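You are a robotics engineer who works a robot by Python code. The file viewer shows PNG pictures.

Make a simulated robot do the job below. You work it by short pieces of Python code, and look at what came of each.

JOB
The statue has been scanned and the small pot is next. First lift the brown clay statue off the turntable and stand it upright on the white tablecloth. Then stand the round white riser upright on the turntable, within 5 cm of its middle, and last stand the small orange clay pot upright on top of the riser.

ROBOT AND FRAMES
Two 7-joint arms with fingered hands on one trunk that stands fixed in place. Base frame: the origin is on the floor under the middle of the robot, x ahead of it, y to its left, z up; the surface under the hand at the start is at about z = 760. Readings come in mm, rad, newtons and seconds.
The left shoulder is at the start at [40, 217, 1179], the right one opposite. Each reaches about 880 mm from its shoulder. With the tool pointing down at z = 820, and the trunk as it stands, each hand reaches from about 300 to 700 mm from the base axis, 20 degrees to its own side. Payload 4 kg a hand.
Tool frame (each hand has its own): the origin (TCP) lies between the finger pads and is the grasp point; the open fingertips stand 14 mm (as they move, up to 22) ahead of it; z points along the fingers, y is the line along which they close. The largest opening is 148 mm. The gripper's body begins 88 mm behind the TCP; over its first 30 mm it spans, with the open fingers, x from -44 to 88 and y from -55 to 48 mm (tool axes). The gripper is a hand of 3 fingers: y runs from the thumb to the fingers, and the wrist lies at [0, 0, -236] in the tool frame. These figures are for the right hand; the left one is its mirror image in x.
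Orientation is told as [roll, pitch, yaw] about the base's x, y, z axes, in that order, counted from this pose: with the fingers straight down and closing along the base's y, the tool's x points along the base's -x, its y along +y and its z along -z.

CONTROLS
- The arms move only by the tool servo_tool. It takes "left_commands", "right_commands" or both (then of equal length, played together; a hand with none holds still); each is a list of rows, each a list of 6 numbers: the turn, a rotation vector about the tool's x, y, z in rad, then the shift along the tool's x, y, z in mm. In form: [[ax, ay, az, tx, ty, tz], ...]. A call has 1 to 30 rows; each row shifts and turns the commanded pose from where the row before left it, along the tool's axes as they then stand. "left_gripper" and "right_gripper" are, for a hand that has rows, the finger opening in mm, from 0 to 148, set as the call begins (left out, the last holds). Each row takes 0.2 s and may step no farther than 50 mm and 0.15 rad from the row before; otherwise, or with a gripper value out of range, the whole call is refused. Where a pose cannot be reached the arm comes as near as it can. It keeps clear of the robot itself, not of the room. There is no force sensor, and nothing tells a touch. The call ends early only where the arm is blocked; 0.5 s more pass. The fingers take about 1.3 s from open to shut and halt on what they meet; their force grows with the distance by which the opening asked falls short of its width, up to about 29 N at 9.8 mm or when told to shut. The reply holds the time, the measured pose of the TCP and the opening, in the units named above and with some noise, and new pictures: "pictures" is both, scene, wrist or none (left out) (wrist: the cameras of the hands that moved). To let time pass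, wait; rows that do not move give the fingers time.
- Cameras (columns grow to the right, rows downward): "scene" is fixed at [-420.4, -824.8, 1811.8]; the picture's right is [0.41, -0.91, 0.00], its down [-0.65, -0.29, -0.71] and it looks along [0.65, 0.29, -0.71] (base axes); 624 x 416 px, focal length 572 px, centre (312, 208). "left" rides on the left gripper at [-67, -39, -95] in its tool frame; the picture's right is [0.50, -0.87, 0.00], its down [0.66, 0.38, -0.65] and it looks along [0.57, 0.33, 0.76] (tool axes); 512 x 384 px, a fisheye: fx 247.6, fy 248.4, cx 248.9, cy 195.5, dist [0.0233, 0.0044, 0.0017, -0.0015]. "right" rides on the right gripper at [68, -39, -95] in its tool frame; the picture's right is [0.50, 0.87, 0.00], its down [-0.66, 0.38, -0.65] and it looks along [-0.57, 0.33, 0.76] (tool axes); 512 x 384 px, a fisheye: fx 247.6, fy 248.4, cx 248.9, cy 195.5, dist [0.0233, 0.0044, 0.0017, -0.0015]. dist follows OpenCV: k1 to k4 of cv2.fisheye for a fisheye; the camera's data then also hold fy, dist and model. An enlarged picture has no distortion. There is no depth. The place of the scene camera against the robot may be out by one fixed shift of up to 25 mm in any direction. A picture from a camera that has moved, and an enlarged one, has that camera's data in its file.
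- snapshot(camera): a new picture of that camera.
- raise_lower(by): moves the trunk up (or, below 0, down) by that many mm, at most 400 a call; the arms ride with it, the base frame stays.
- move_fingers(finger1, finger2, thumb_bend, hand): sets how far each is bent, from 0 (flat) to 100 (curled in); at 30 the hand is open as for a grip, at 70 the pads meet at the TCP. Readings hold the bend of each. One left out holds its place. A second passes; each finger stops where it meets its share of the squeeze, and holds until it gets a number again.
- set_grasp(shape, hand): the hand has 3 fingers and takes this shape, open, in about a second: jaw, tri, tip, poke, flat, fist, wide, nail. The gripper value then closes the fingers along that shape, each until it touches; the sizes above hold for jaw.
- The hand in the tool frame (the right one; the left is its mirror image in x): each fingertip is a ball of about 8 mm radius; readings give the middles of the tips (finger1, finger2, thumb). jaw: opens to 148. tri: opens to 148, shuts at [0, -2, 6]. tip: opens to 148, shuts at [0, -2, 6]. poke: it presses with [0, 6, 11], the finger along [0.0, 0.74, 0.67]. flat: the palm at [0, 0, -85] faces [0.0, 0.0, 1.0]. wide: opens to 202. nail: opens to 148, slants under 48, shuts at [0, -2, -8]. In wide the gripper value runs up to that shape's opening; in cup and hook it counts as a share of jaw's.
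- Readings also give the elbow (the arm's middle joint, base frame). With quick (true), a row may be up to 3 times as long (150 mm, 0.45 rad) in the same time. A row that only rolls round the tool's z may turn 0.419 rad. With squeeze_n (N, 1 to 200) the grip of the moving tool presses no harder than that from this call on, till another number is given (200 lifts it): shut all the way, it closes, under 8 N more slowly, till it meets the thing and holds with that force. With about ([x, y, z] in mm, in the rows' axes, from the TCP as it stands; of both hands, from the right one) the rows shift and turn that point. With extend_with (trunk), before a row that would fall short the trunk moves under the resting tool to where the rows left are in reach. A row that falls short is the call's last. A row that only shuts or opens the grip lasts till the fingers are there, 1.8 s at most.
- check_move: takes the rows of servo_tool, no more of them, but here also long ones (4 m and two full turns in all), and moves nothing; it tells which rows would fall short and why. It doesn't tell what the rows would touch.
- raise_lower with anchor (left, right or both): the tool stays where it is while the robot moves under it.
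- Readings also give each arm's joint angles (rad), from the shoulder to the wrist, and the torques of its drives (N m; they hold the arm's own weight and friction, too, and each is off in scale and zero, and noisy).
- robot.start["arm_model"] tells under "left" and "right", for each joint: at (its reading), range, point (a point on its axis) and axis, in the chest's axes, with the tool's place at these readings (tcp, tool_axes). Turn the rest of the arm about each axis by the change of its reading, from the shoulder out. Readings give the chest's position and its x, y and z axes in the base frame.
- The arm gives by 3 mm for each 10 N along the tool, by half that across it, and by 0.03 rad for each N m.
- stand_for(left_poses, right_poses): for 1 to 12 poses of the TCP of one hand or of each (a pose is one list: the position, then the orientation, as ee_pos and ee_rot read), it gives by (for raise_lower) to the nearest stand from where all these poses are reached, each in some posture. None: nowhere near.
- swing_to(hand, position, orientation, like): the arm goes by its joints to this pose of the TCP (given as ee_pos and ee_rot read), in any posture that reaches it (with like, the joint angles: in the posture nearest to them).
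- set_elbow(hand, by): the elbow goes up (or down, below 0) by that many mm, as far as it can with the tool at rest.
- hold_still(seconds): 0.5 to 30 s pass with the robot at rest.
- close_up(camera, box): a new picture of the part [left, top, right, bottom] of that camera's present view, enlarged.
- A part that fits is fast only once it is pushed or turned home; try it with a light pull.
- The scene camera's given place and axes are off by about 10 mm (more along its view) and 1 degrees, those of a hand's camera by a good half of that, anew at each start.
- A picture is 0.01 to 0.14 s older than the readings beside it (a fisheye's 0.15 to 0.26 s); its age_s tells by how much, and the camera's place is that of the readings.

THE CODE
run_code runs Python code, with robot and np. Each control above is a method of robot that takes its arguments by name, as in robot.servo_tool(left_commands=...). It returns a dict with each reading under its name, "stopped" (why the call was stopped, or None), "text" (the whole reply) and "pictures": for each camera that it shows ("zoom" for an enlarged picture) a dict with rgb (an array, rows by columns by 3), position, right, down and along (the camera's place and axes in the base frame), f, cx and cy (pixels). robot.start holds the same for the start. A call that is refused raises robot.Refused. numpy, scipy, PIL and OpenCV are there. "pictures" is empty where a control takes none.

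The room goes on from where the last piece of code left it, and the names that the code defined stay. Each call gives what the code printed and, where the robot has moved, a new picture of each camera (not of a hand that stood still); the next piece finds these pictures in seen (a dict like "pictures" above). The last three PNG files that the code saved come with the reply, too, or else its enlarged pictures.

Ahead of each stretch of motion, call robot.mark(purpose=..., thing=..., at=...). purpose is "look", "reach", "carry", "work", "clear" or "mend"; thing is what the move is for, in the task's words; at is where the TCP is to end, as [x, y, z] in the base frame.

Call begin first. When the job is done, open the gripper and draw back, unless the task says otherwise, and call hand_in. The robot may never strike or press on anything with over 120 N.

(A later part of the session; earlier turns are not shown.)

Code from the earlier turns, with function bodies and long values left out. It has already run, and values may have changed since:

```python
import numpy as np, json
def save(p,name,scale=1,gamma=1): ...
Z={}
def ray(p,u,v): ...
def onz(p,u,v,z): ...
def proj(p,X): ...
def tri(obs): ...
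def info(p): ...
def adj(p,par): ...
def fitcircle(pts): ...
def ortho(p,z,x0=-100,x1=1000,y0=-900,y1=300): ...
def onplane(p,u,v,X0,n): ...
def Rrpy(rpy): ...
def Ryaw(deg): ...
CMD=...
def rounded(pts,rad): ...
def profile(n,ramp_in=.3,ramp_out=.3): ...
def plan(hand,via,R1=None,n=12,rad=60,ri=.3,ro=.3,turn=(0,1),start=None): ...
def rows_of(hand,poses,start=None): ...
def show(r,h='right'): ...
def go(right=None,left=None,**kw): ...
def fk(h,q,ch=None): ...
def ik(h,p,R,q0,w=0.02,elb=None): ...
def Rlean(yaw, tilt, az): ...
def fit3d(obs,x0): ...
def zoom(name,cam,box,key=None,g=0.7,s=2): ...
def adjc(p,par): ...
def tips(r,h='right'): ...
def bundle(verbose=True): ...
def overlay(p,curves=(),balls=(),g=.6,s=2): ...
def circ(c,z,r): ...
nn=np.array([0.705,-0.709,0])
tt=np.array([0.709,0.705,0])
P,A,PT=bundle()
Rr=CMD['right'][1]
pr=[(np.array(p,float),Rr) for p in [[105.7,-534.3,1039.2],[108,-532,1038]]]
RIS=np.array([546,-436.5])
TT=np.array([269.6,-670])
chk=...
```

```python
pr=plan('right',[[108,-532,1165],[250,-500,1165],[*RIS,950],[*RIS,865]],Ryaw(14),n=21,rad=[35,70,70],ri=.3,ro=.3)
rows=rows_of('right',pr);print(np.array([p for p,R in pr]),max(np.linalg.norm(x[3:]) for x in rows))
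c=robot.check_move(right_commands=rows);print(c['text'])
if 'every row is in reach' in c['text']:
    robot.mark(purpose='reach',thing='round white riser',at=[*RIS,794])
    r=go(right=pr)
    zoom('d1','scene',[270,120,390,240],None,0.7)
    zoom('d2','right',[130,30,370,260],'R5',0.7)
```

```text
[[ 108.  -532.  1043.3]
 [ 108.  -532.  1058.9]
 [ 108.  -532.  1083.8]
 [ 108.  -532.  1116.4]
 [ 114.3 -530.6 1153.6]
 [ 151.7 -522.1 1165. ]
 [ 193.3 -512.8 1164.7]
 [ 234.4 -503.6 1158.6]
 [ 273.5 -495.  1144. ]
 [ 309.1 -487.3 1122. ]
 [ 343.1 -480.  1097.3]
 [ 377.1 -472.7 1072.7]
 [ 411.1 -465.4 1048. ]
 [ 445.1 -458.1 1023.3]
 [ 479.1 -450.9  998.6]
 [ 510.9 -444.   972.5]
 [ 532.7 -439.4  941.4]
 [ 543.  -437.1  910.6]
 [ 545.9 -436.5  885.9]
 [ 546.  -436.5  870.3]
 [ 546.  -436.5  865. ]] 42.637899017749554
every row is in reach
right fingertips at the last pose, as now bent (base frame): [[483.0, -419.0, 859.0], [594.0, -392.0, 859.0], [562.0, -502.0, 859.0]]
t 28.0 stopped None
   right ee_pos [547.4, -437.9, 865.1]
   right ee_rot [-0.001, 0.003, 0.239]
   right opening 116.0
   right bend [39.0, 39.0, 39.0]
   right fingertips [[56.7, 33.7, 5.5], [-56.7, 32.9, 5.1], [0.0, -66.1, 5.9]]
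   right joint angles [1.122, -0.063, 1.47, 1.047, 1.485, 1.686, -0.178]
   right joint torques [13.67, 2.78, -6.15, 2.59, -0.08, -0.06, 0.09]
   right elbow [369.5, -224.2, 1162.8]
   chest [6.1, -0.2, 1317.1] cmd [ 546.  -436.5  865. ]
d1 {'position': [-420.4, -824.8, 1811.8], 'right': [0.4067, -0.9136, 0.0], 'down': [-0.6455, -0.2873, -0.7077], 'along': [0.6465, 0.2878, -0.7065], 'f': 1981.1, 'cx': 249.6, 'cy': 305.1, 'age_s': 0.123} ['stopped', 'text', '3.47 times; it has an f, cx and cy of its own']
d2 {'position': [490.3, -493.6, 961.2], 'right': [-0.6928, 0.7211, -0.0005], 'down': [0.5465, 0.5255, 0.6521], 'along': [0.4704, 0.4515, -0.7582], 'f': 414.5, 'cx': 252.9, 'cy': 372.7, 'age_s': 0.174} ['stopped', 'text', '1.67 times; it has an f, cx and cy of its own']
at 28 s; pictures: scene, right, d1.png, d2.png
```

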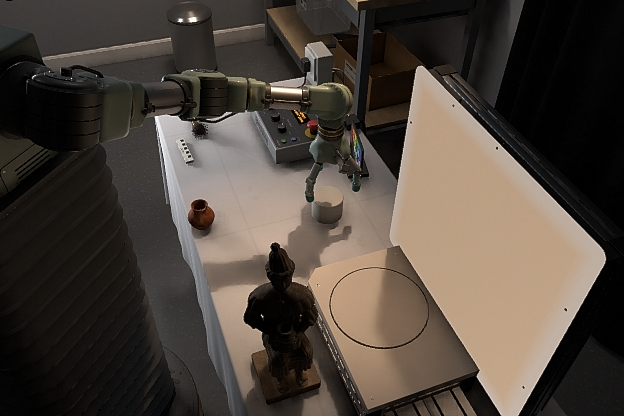

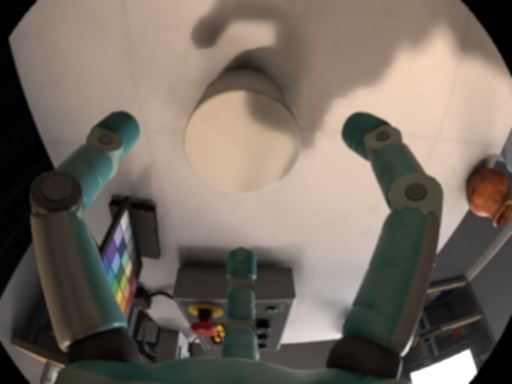

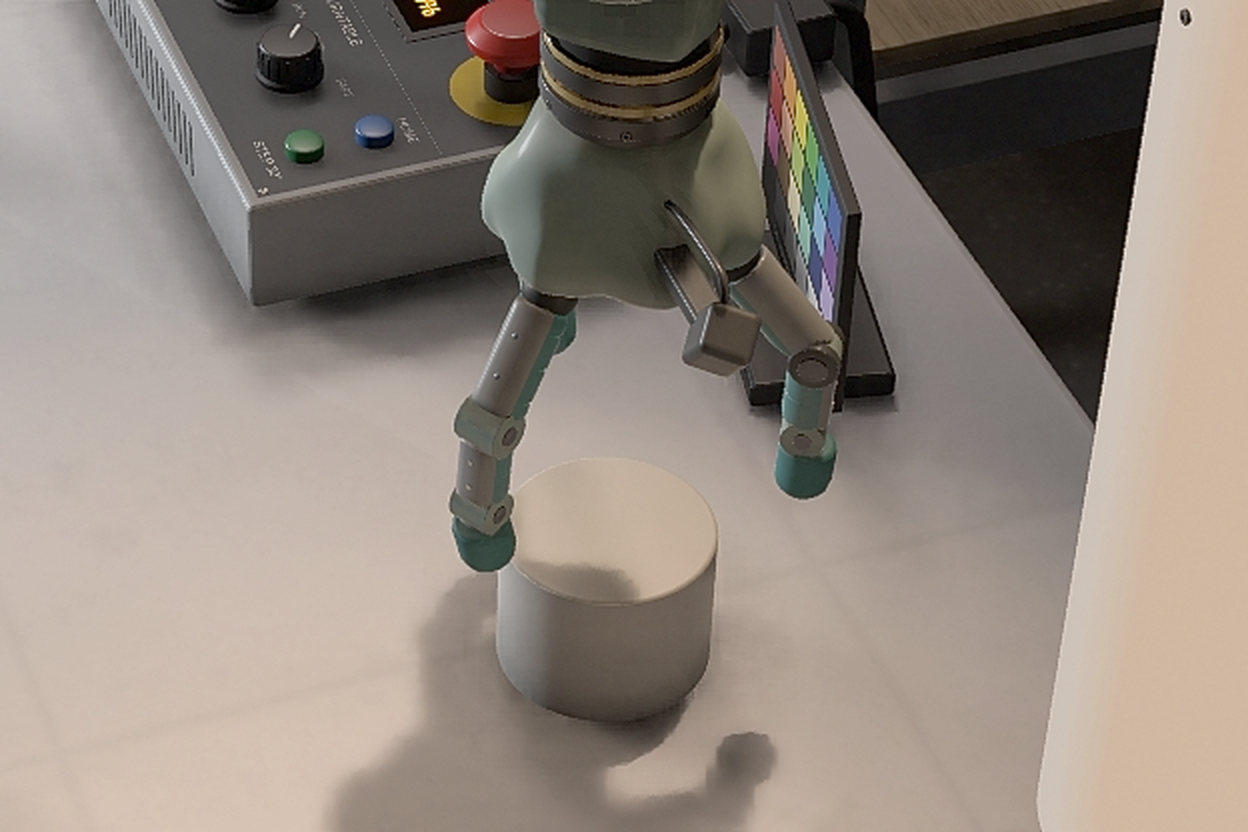

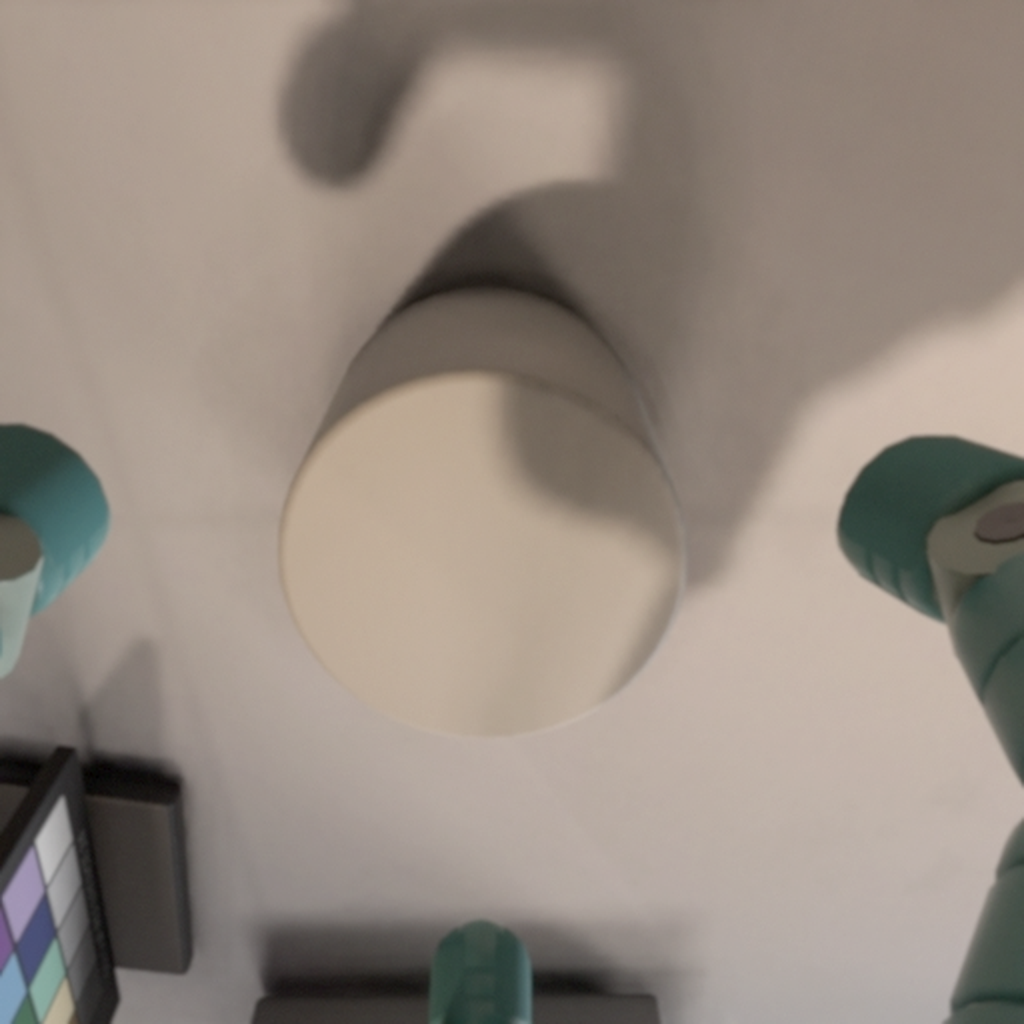

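```python
A['d1']=adj(Z['d1'],P['S']);A['d2']=adjc(Z['d2'],P['mR']);
b,res=fit3d({'d1':[(607,458),(718,535),(612,603),(530,582),(690,585),(535,478),(680,477)],'d2':[(278,545),(686,560),(470,371),(490,738),(330,430),(640,440),(340,685),(625,685)]},[546,-436,819,38.5]);print(b,res)
if np.linalg.norm(b[:2]-RIS)<5:
    G=(b[:2]+RIS)/2-np.array([.7,-.7])
    robot.mark(purpose='reach',thing='round white riser',at=[*G,797])
    r=go(right=plan('right',[[*G,797]],n=5,ri=.4,ro=.5))
    r=go(right=[CMD['right']],right_gripper=0,squeeze_n=15)
    r_ris=r
    zoom('d3','scene',[285,150,375,235],None,0.7)
```

```text
[ 552.7 -434.   812.    40.3] [-1.7 -0.2 -1.5  0.   0.8 -2.2 -1.   0.6  0.8 -0.2  1.8 -0.   0.3  1.5
  1. ]
at 28 s; pictures: none, as the robot has not moved
```

```python
D2=[(278,545),(686,560),(470,371),(490,738),(330,430),(640,440),(340,685),(625,685)]
D1=[(607,458),(718,535),(612,603),(530,582),(690,585),(535,478),(680,477)]
for z in (812,816,820):
    print(z,'hand',fitcircle([onz(A['d2'],u/2,v/2,z) for u,v in D2])[:2],'scene',fitcircle([onz(A['d1'],u/2,v/2,z) for u,v in D1])[:2],
      'left',fitcircle([onz(A['h3'],u/2,v/2,z) for u,v in [(640,515),(660,539),(720,505),(783,420),(768,377),(700,412),(655,470)]])[:2],
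      'r1',fitcircle([onz(A['r1'],u/2,v/2,z) for u,v in [(248,405),(381,413),(310,349),(320,472)]])[:2])
for z in (756,760):
    print('foot',z,fitcircle([onz(A['d2'],u/2,v/2,z) for u,v in [(390,320),(440,295),(490,288),(540,297),(590,328)]])[:2],fitcircle([onz(A['d1'],u/2,v/2,z) for u,v in [(497,650),(530,700),(605,719),(670,705),(709,660)]])[:2])
tp=tips(r);print(tp)
save(overlay(A['d1'],[circ(RIS,818.5,38.7),circ(RIS,760,38.7)],[(t,8) for t in tp]),'a.png')
save(overlay(A['d2'],[circ(RIS,818.5,38.7),circ(RIS,760,38.7)],[(t,8) for t in tp]),'b.png')
```

```text
812 hand (array([ 553.3, -433.4]), np.float64(41.09048331567304)) scene (array([ 552.2, -435. ]), np.float64(39.399919390878225)) left (array([ 549.2, -441.2]), np.float64(38.88516152122438)) r1 (array([ 550.4, -433.8]), np.float64(39.41115707585019))
816 hand (array([ 551.7, -434.9]), np.float64(39.99926152914315)) scene (array([ 548.3, -436.6]), np.float64(39.24057132005175)) left (array([ 548.8, -437.1]), np.float64(38.62388127120465)) r1 (array([ 548.5, -434.4]), np.float64(39.05552033793065))
820 hand (array([ 550. , -436.4]), np.float64(38.90803974260708)) scene (array([ 544.3, -438.2]), np.float64(39.08122324921601)) left (array([ 548.4, -433.1]), np.float64(38.362601021188226)) r1 (array([ 546.7, -434.9]), np.float64(38.699883599996994))
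foot 756 (array([ 550.5, -435.5]), np.float64(39.076525954346046)) (array([ 550. , -434.9]), np.float64(40.22805200904075))
foot 760 (array([ 549.4, -436.6]), np.float64(38.32004234862816)) (array([ 546.3, -436.4]), np.float64(40.07407313631669))
[[ 484.3 -418.6  859.7]
 [ 594.7 -392.5  859.8]
 [ 563.  -502.1  859.3]]
at 28 s; pictures: a.png, b.png
```

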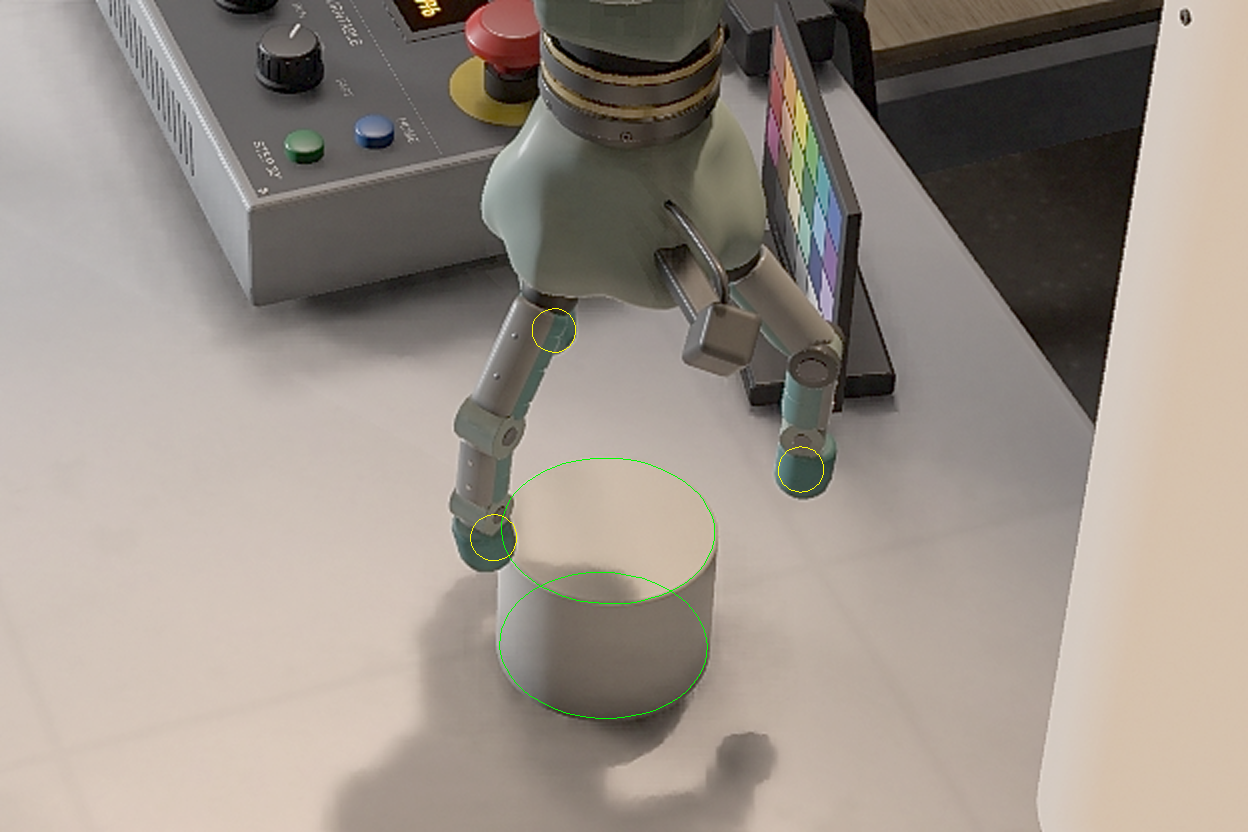

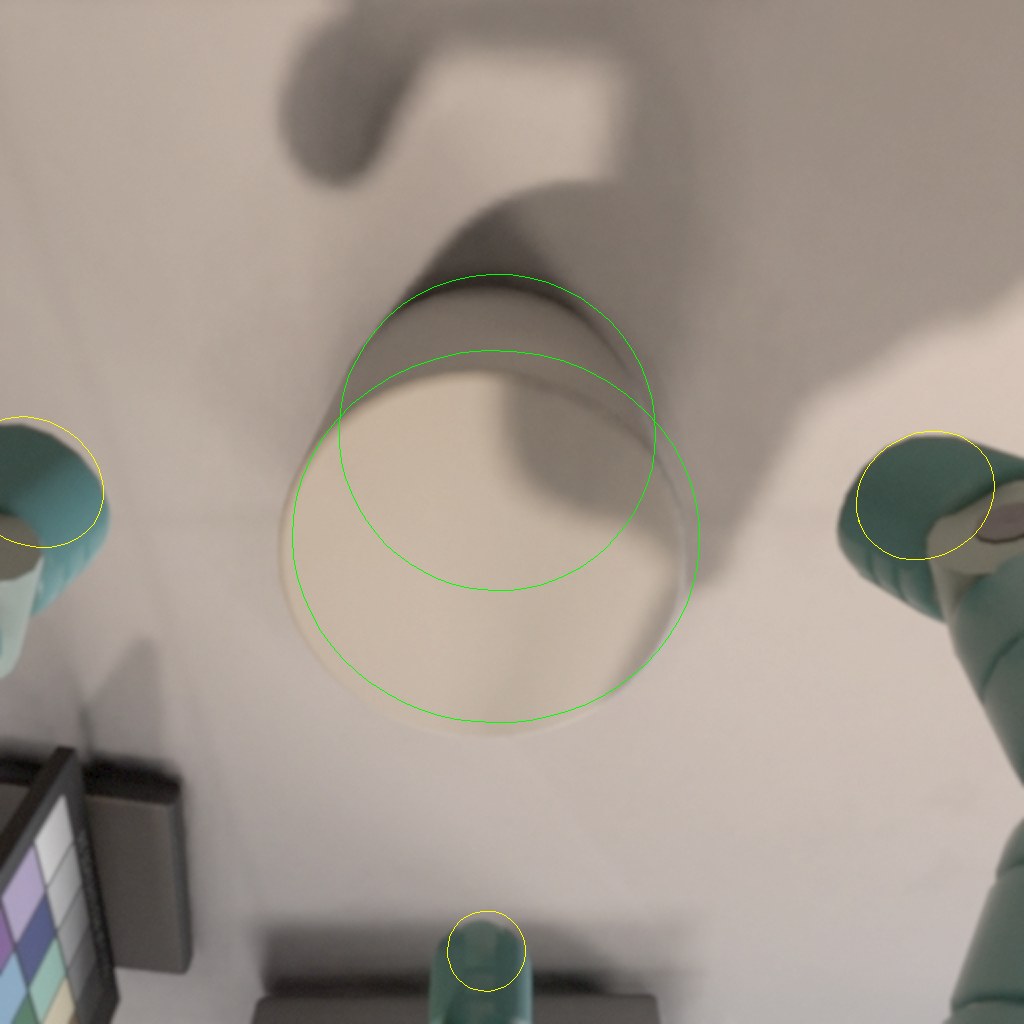

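```python
G=np.array([547.5,-436.])
robot.mark(purpose='reach',thing='round white riser',at=[*G,798])
r=go(right=plan('right',[[*G,798]],n=5,ri=.4,ro=.5))
r=go(right=[CMD['right']],right_gripper=0,squeeze_n=15)
r_ris=r
zoom('d3','scene',[285,150,375,235],None,0.7)
```

```text
t 29.6 stopped None
   right ee_pos [548.8, -436.5, 798.6]
   right ee_rot [-0.001, 0.003, 0.239]
   right opening 116.6
   right bend [39.0, 39.0, 39.0]
   right fingertips [[56.7, 33.7, 5.5], [-56.7, 32.9, 5.1], [0.0, -66.1, 5.9]]
   right joint angles [1.026, 0.026, 1.468, 0.789, 1.607, 1.511, 0.031]
   right joint torques [12.46, 2.95, -4.96, 1.89, -0.08, -0.25, 0.16]
   right elbow [352.5, -255.6, 1134.4]
   chest [5.9, -0.2, 1317.1] cmd [ 547.5 -436.   798. ]
t 34.4 stopped None
   right ee_pos [549.1, -436.5, 798.9]
   right ee_rot [-0.001, 0.003, 0.239]
   right opening 0.0
   right bend [70.0, 70.0, 70.0]
   right fingertips [[5.0, 3.5, 6.2], [-6.3, 3.0, 6.1], [0.1, -6.6, 5.6]]
   right joint angles [1.026, 0.026, 1.468, 0.791, 1.607, 1.511, 0.03]
   right joint torques [12.52, 2.3, -5.01, 2.21, -0.09, -0.16, 0.1]
   right elbow [352.5, -255.6, 1134.4]
   chest [6.0, -0.3, 1317.1] cmd [ 547.5 -436.   798. ]
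d3 {'position': [-420.4, -824.8, 1811.8], 'right': [0.4067, -0.9136, 0.0], 'down': [-0.6455, -0.2873, -0.7077], 'along': [0.6465, 0.2878, -0.7065], 'f': 2796.9, 'cx': 223.9, 'cy': 283.9, 'age_s': 0.101} ['stopped', 'text', '4.89 times; it has an f, cx and cy of its own']
at 34 s; pictures: scene, right, d3.png
```

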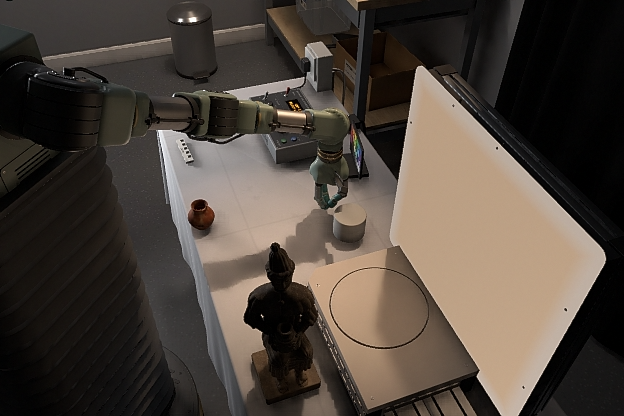

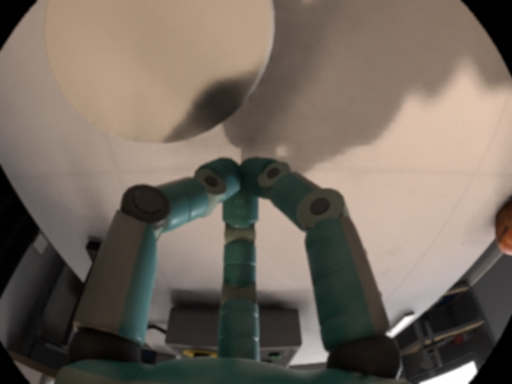

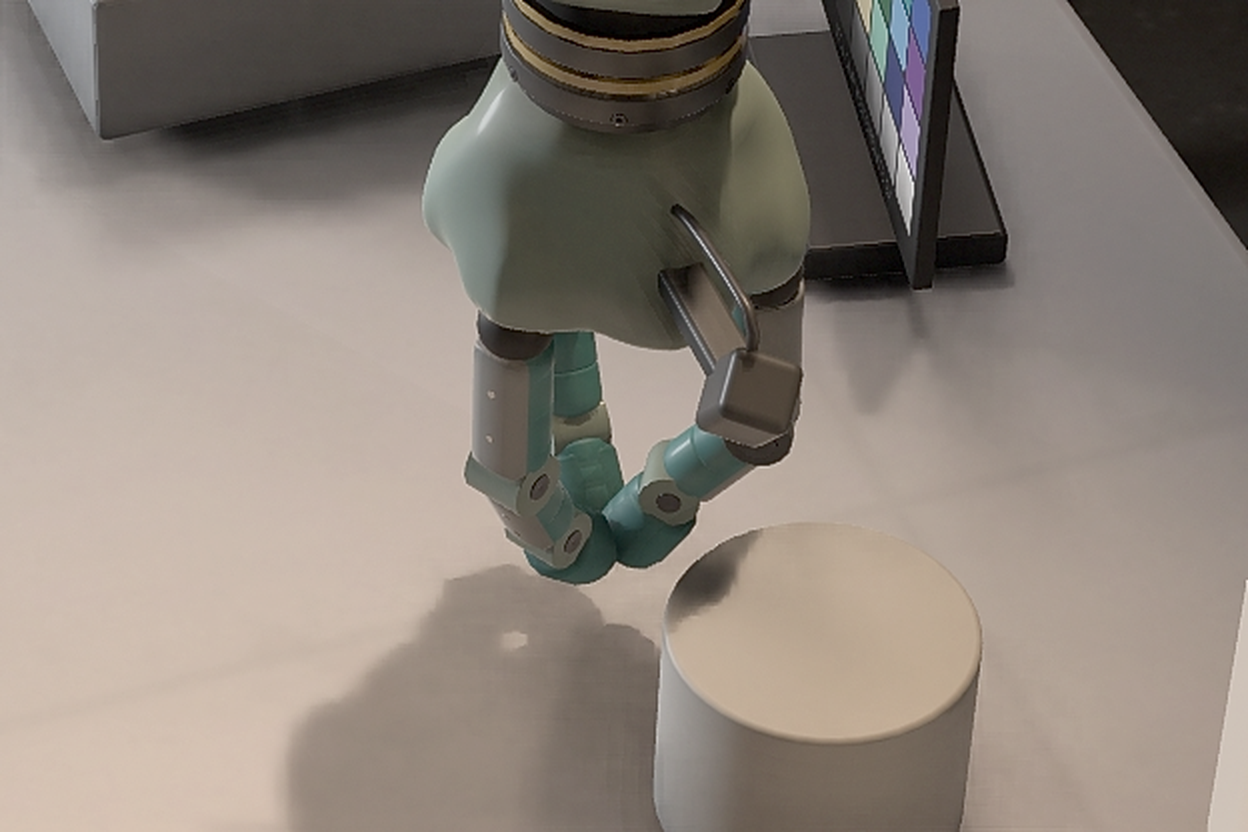

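```python
A['d3']=adj(Z['d3'],P['S'])
RC=adjc(seen['right'],P['mR'])
print('scene',fitcircle([onz(A['d3'],u/2,v/2,818) for u,v in [(820,521),(982,635),(840,743),(664,625),(720,718),(940,712),(715,548),(930,555)]]))
print('hand',fitcircle([onz(RC,u,v,819) for u,v in [(45,20),(60,80),(110,129),(160,142),(220,125),(260,80),(274,20)]]))
zoom('d4','scene',[300,40,470,270],None,0.7)
zoom('d5','left',[400,0,512,130],'L1',0.7)
print(r_ris['text'])
```

```text
scene (array([ 510.5, -511.9]), np.float64(39.49358408157014), array([ 0.1,  0.3, -0.7, -0.1,  0.9, -0.2, -0.4,  0.2]))
hand (array([ 513.1, -509.1]), np.float64(37.768101886594174), array([ 0.8, -0.6, -0.6,  0.3,  0.7,  0. , -0.6]))
d4 {'position': [-420.4, -824.8, 1811.8], 'right': [0.4067, -0.9136, 0.0], 'down': [-0.6455, -0.2873, -0.7077], 'along': [0.6465, 0.2878, -0.7065], 'f': 1033.6, 'cx': 180.0, 'cy': 303.9, 'age_s': 0.101} ['stopped', 'text', '1.81 times; it has an f, cx and cy of its own']
d5 {'position': [484.6, 162.8, 1403.4], 'right': [-0.0898, -0.9959, 0.0044], 'down': [-0.7544, 0.0709, 0.6525], 'along': [-0.6501, 0.0553, -0.7578], 'f': 278.6, 'cx': -85.5, 'cy': 597.1, 'age_s': 0.199} ['stopped', 'text', '1.13 times; it has an f, cx and cy of its own']
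time: 34.4
left_ee_pos: [407.5, 169.7, 1306.9]
left_ee_rot: [-0.005, 0.002, 0.432]
left_opening: 148.0
left_shape: jaw
left_bend: [30.0, 30.0, 30.0]
left_fingertips: [[-71.1, 41.5, 6.6], [70.9, 41.3, 6.4], [-0.1, -82.2, 6.6]]
left_joint angles: [2.164, 0.675, -1.613, 1.901, -1.765, 2.136, -0.618]
left_joint torques: [14.99, -2.89, 2.8, -1.84, 0.03, -0.16, -0.03]
left_elbow: [291.5, 423.3, 1485.0]
right_ee_pos: [549.1, -436.5, 798.9]
right_ee_rot: [-0.001, 0.003, 0.239]
right_opening: 0.0
right_shape: jaw
right_bend: [70.0, 70.0, 70.0]
right_fingertips: [[5.0, 3.5, 6.2], [-6.3, 3.0, 6.1], [0.1, -6.6, 5.6]]
right_joint angles: [1.026, 0.026, 1.468, 0.791, 1.607, 1.511, 0.03]
right_joint torques: [12.52, 2.3, -5.01, 2.21, -0.09, -0.16, 0.1]
right_elbow: [352.5, -255.6, 1134.4]
right joints allow a turn about the tool's z of: [2.967, -2.967]
trunk travel left (down, up): [-485.0, 21.0]
chest position: [6.0, -0.3, 1317.1]
chest axes: [[1.0, 0.0, -0.0047], [0.0, 1.0, 0.0001], [0.0047, -0.0001, 1.0]]
at 34 s; pictures: d4.png, d5.png
```

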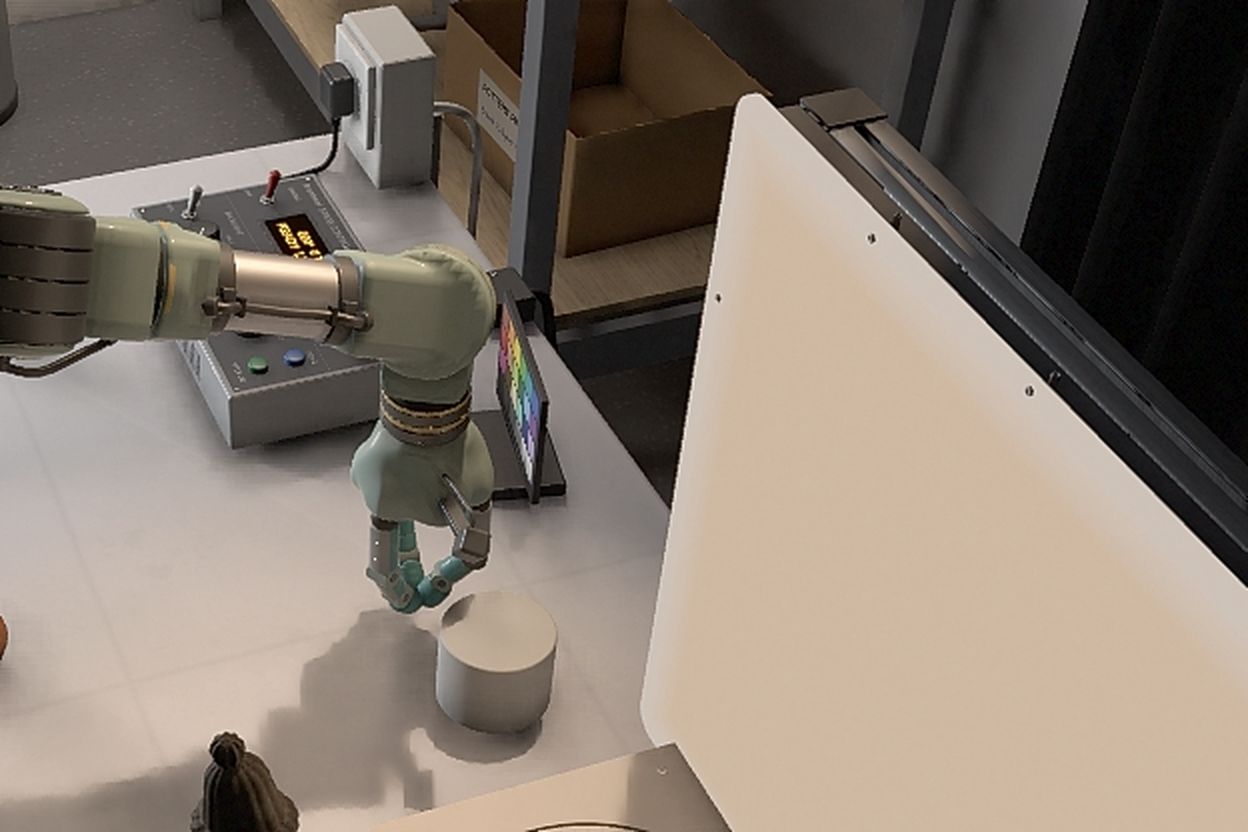

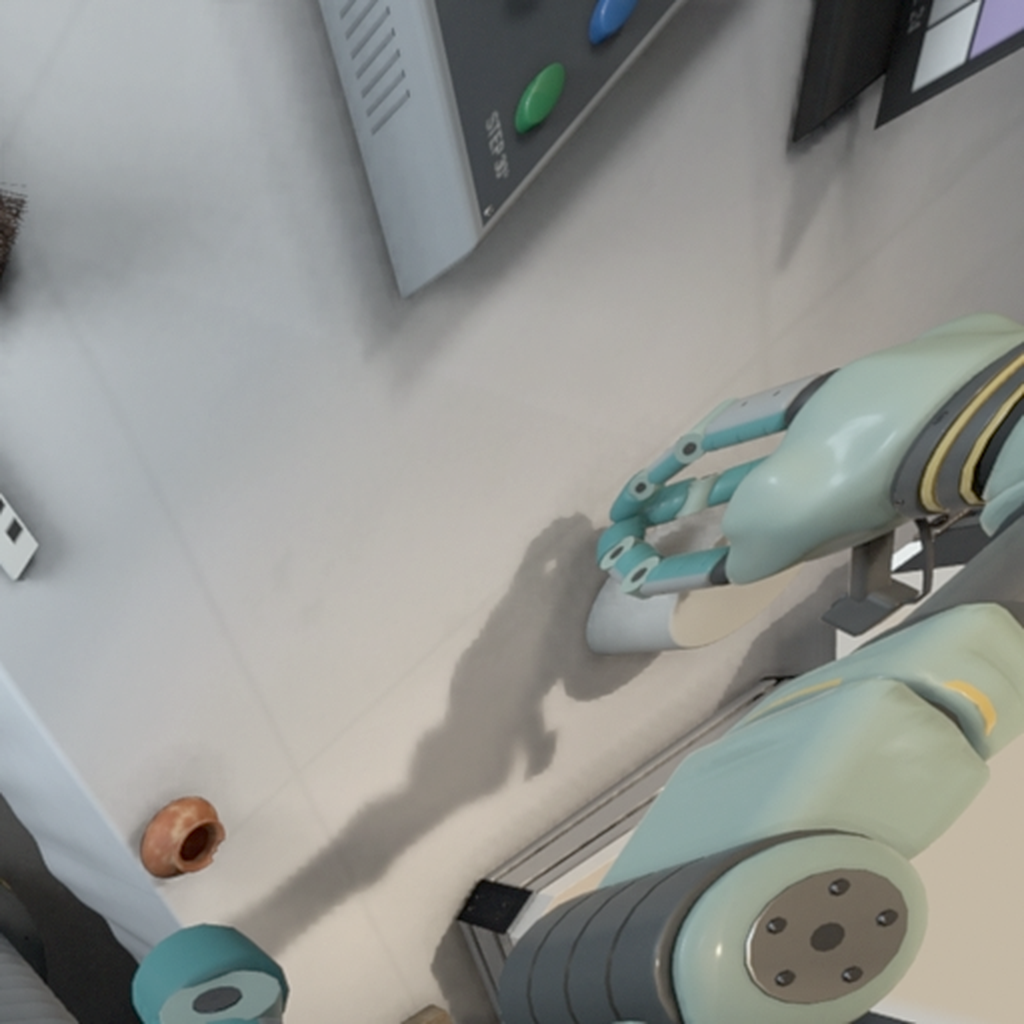

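```python
G=np.array([510.7,-510.])
Rr=Ryaw(14)
pts=[[547.5,-435,816],[547,-436,842],[543,-445,857],[533,-465,861],[521,-489,860],[513,-505,852],[510.7,-510,835],[510.7,-510,815],[510.7,-510,803],[510.7,-510,798]]
pr=[(np.array(p,float),Rr) for p in pts]
pr.insert(5,(np.array([515,-501,858.]),Rr));pr[6]=(np.array([511.5,-508.5,850.]),Rr)
c=robot.check_move(right_commands=rows_of('right',pr));print(c['text'])
if 'every row is in reach' in c['text']:
    robot.mark(purpose='mend',thing='round white riser',at=[*G,798])
    r=go(right=pr,right_gripper=110,squeeze_n=200)
    zoom('d6','scene',[300,160,400,255],None,0.7)
    RC=adjc(seen['right'],P['mR'])
    save(overlay(RC,[circ(r['right_ee_pos'],819,38.7)],[(t,8) for t in tips(r)],g=.8),'a.png')
```

```text
every row is in reach
right fingertips at the last pose, as now bent (base frame): [[506.0, -510.0, 791.0], [516.0, -507.0, 792.0], [513.0, -518.0, 792.0]]
t 37.0 stopped None
   right ee_pos [511.3, -512.2, 798.4]
   right ee_rot [0.001, 0.003, 0.239]
   right opening 107.4
   right bend [40.0, 40.0, 42.0]
   right fingertips [[54.3, 30.4, 5.8], [-54.2, 31.9, 5.8], [-0.4, -63.6, 6.2]]
   right joint angles [1.023, 0.161, 1.538, 0.784, 1.606, 1.52, -0.119]
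   right joint torques [11.51, 4.26, -4.97, 2.93, -0.13, -0.26, 0.19]
   right elbow [341.7, -305.9, 1128.8]
   chest [5.6, -0.8, 1313.9] cmd [ 510.7 -510.   798. ]
d6 {'position': [-420.4, -824.8, 1811.8], 'right': [0.4067, -0.9136, 0.0], 'down': [-0.6455, -0.2873, -0.7077], 'along': [0.6465, 0.2878, -0.7065], 'f': 2502.5, 'cx': 145.6, 'cy': 210.2, 'age_s': 0.112} ['stopped', 'text', '4.38 times; it has an f, cx and cy of its own']
at 37 s; pictures: scene, right, d6.png, a.png
```

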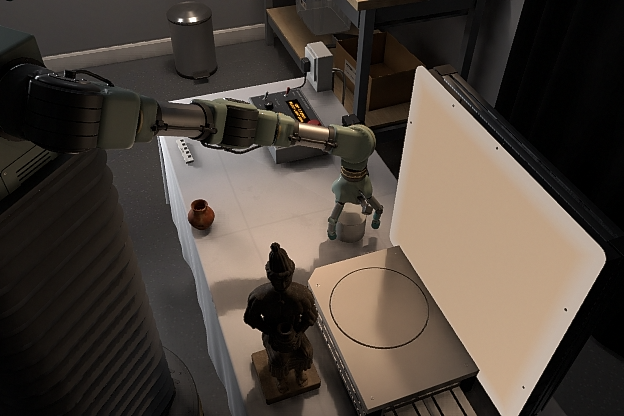

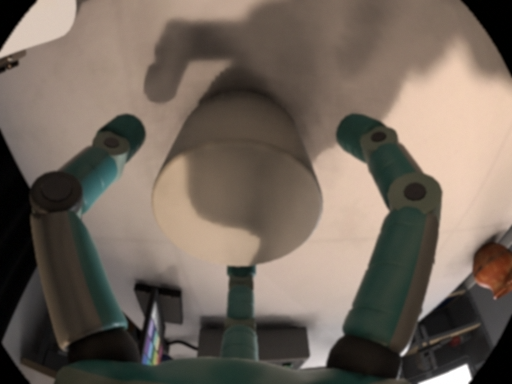

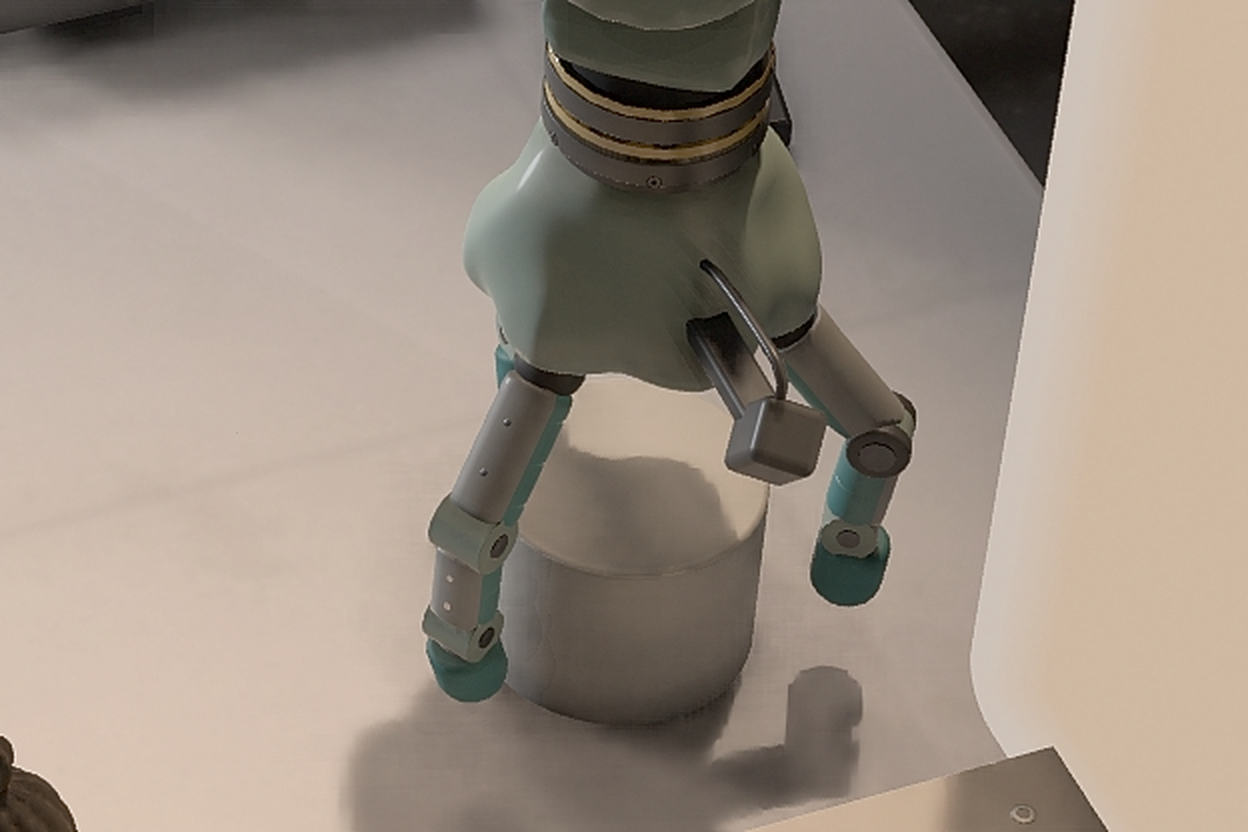

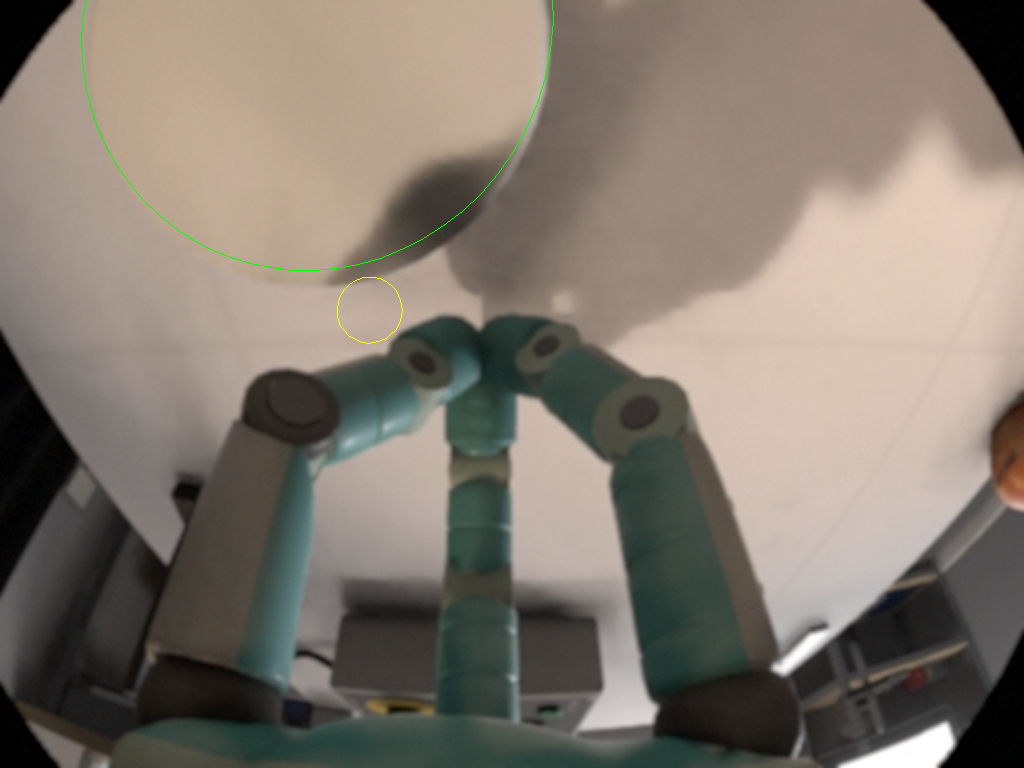

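```python
RC=adjc(seen['right'],P['mR'])
cc,rad,res=fitcircle([onz(RC,u,v,818.5) for u,v in [(152,202),(323,202),(238,265),(238,141),(180,158),(297,160),(175,245),(300,245)]]);print(cc,rad,res,'tcp',r['right_ee_pos'])
if np.linalg.norm(cc-r['right_ee_pos'][:2])<4:
    robot.mark(purpose='reach',thing='round white riser',at=[*G,798])
    r=go(right=[CMD['right']],right_gripper=72)
    zoom('d7','scene',[300,160,400,255],None,0.7)
```

```text
[ 513.5 -511.9] 37.46033345594178 [ 0.3  0.7 -0.4 -0.1 -0.7  0.1  0.5 -0.4] tcp [511.3, -512.2, 798.4]
t 38.6 stopped None
   right ee_pos [511.4, -512.1, 798.5]
   right ee_rot [-0.002, 0.005, 0.24]
   right opening 74.0
   right bend [50.0, 51.0, 49.0]
   right fingertips [[38.1, 21.9, 5.7], [-38.4, 22.1, 6.2], [0.1, -45.4, 5.9]]
   right joint angles [1.023, 0.159, 1.538, 0.785, 1.606, 1.52, -0.12]
   right joint torques [12.45, 3.47, -5.12, 3.13, 0.01, -0.15, 0.11]
   right elbow [341.7, -305.9, 1128.8]
   chest [5.6, -0.7, 1313.9] cmd [ 510.7 -510.   798. ]
d7 {'position': [-420.4, -824.8, 1811.8], 'right': [0.4067, -0.9136, 0.0], 'down': [-0.6455, -0.2873, -0.7077], 'along': [0.6465, 0.2878, -0.7065], 'f': 2502.5, 'cx': 145.6, 'cy': 210.2, 'age_s': 0.119} ['stopped', 'text', '4.38 times; it has an f, cx and cy of its own']
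at 39 s; pictures: scene, right, d7.png
```

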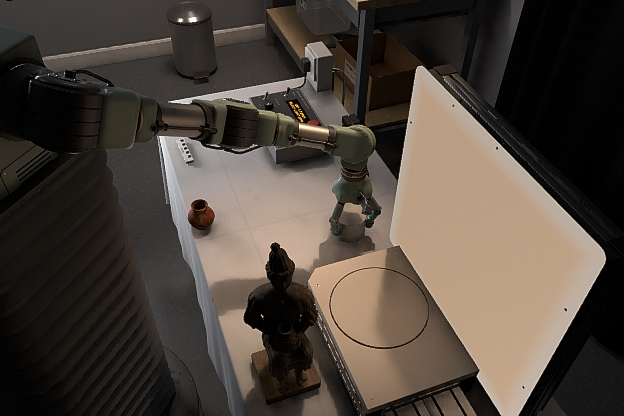

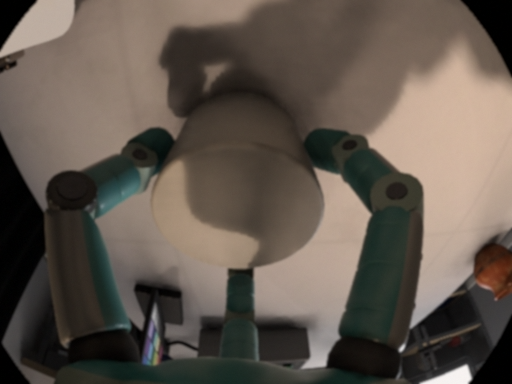

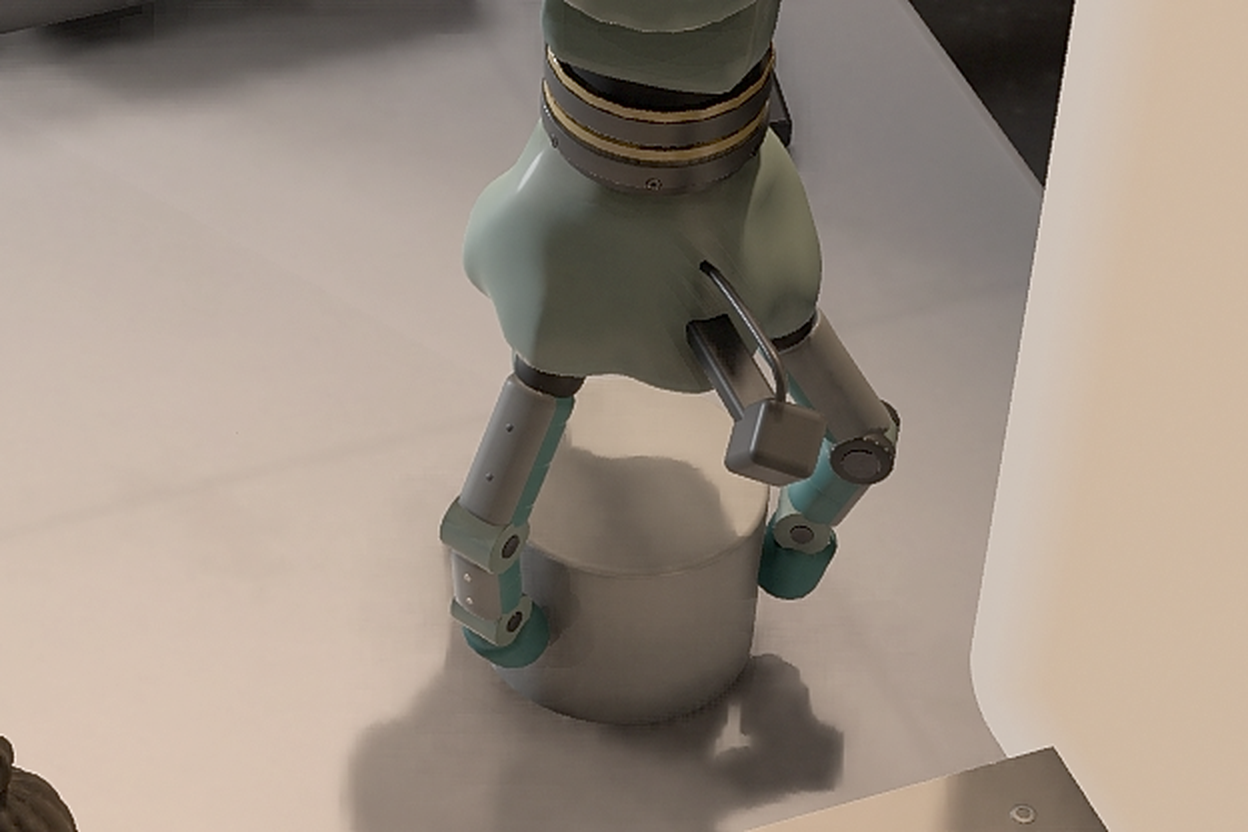

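```python
robot.mark(purpose='carry',thing='round white riser',at=[*TT,877])
r=go(right=plan('right',[[506,-506,835]],n=4,ri=.6,ro=.3))
zoom('d8','scene',[300,160,400,255],None,0.7)
```

```text
t 40.0 stopped None
   right ee_pos [506.4, -506.6, 834.6]
   right ee_rot [-0.002, 0.003, 0.24]
   right opening 74.8
   right bend [50.0, 50.0, 49.0]
   right fingertips [[39.4, 21.6, 5.9], [-38.4, 22.1, 6.2], [0.1, -45.4, 5.9]]
   right joint angles [1.075, 0.08, 1.539, 0.997, 1.545, 1.63, -0.274]
   right joint torques [12.77, 3.81, -7.37, 2.21, -0.14, -0.12, 0.2]
   right elbow [357.5, -277.1, 1144.0]
   chest [6.1, -0.9, 1313.9] cmd [ 506. -506.  835.]
d8 {'position': [-420.4, -824.8, 1811.8], 'right': [0.4067, -0.9136, 0.0], 'down': [-0.6455, -0.2873, -0.7077], 'along': [0.6465, 0.2878, -0.7065], 'f': 2502.5, 'cx': 145.6, 'cy': 210.2, 'age_s': 0.125} ['stopped', 'text', '4.38 times; it has an f, cx and cy of its own']
at 40 s; pictures: scene, right, d8.png
```

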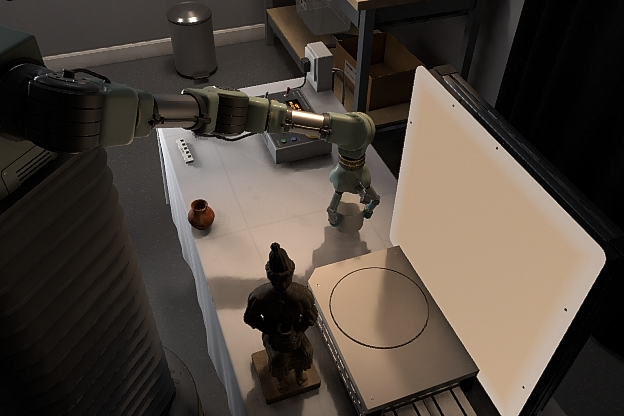

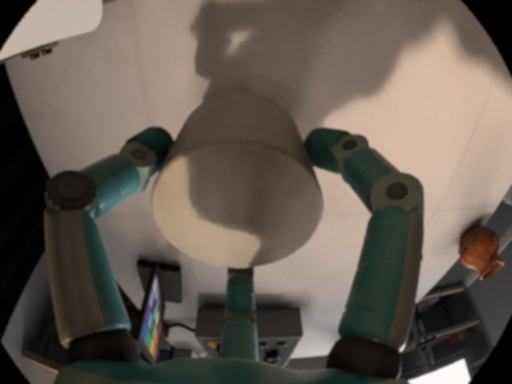

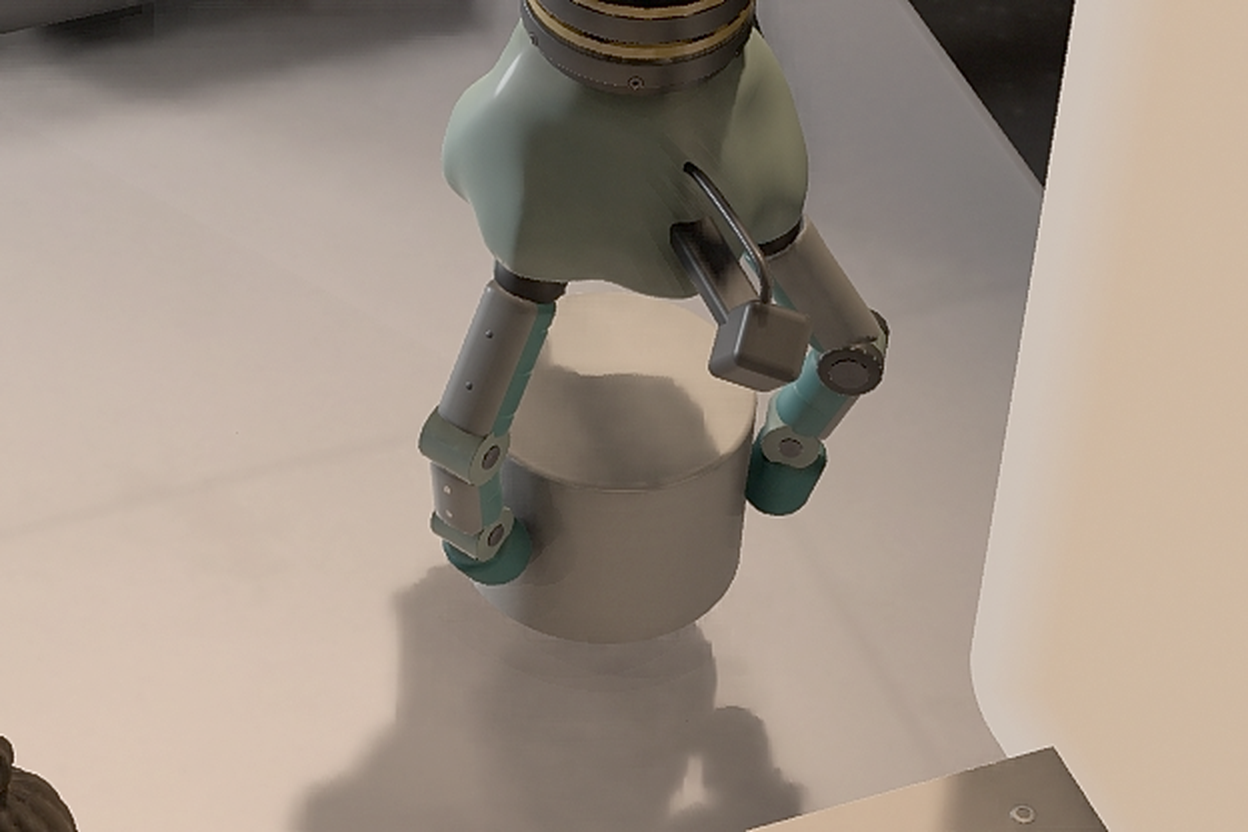

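```python
T0=TT+[0,0.5]
pr=plan('right',[[470,-490,912],[420,-515,912],[*T0,912],[*T0,884]],n=14,rad=[30,40,22],ri=.25,ro=.35)
pr+=[(np.array([*T0,z]),pr[-1][1]) for z in (880,877.5)]
print([(round(p@nn),round(p@tt),round(p[2])) for p,R in pr])
c=robot.check_move(right_commands=rows_of('right',pr));print(c['text'])
if 'every row is in reach' in c['text']:
    robot.mark(purpose='carry',thing='round white riser',at=[*T0,877.5])
    r=go(right=pr)
    zoom('e1','scene',[325,240,440,355],None,0.7)
```

```text
[(712, 1, 842), (703, -3, 860), (690, -8, 887), (675, -25, 910), (665, -57, 912), (662, -91, 912), (662, -124, 912), (663, -158, 912), (663, -192, 912), (664, -225, 912), (664, -255, 912), (665, -277, 904), (665, -281, 889), (665, -281, 884), (665, -281, 880), (665, -281, 878)]
every row is in reach
right fingertips at the last pose, as now bent (base frame): [[227.0, -658.0, 872.0], [302.0, -640.0, 872.0], [281.0, -715.0, 872.0]]
t 43.7 stopped None
   right ee_pos [269.6, -669.4, 880.3]
   right ee_rot [-0.002, 0.005, 0.24]
   right opening 74.8
   right bend [50.0, 51.0, 49.0]
   right fingertips [[39.4, 21.6, 5.9], [-37.6, 22.1, 5.4], [0.1, -45.4, 5.9]]
   right joint angles [1.051, 0.429, 1.772, 1.349, 1.471, 1.808, -1.079]
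   right joint torques [6.73, 6.27, -7.42, 2.76, -0.05, -0.02, 0.18]
   right elbow [312.9, -393.1, 1150.2]
   chest [4.7, -1.2, 1313.8] cmd [ 269.6 -669.5  877.5]
e1 {'position': [-420.4, -824.8, 1811.8], 'right': [0.4067, -0.9136, 0.0], 'down': [-0.6455, -0.2873, -0.7077], 'along': [0.6465, 0.2878, -0.7065], 'f': 2067.2, 'cx': 57.0, 'cy': -115.8, 'age_s': 0.092} ['stopped', 'text', '3.62 times; it has an f, cx and cy of its own']
at 44 s; pictures: scene, right, e1.png
```

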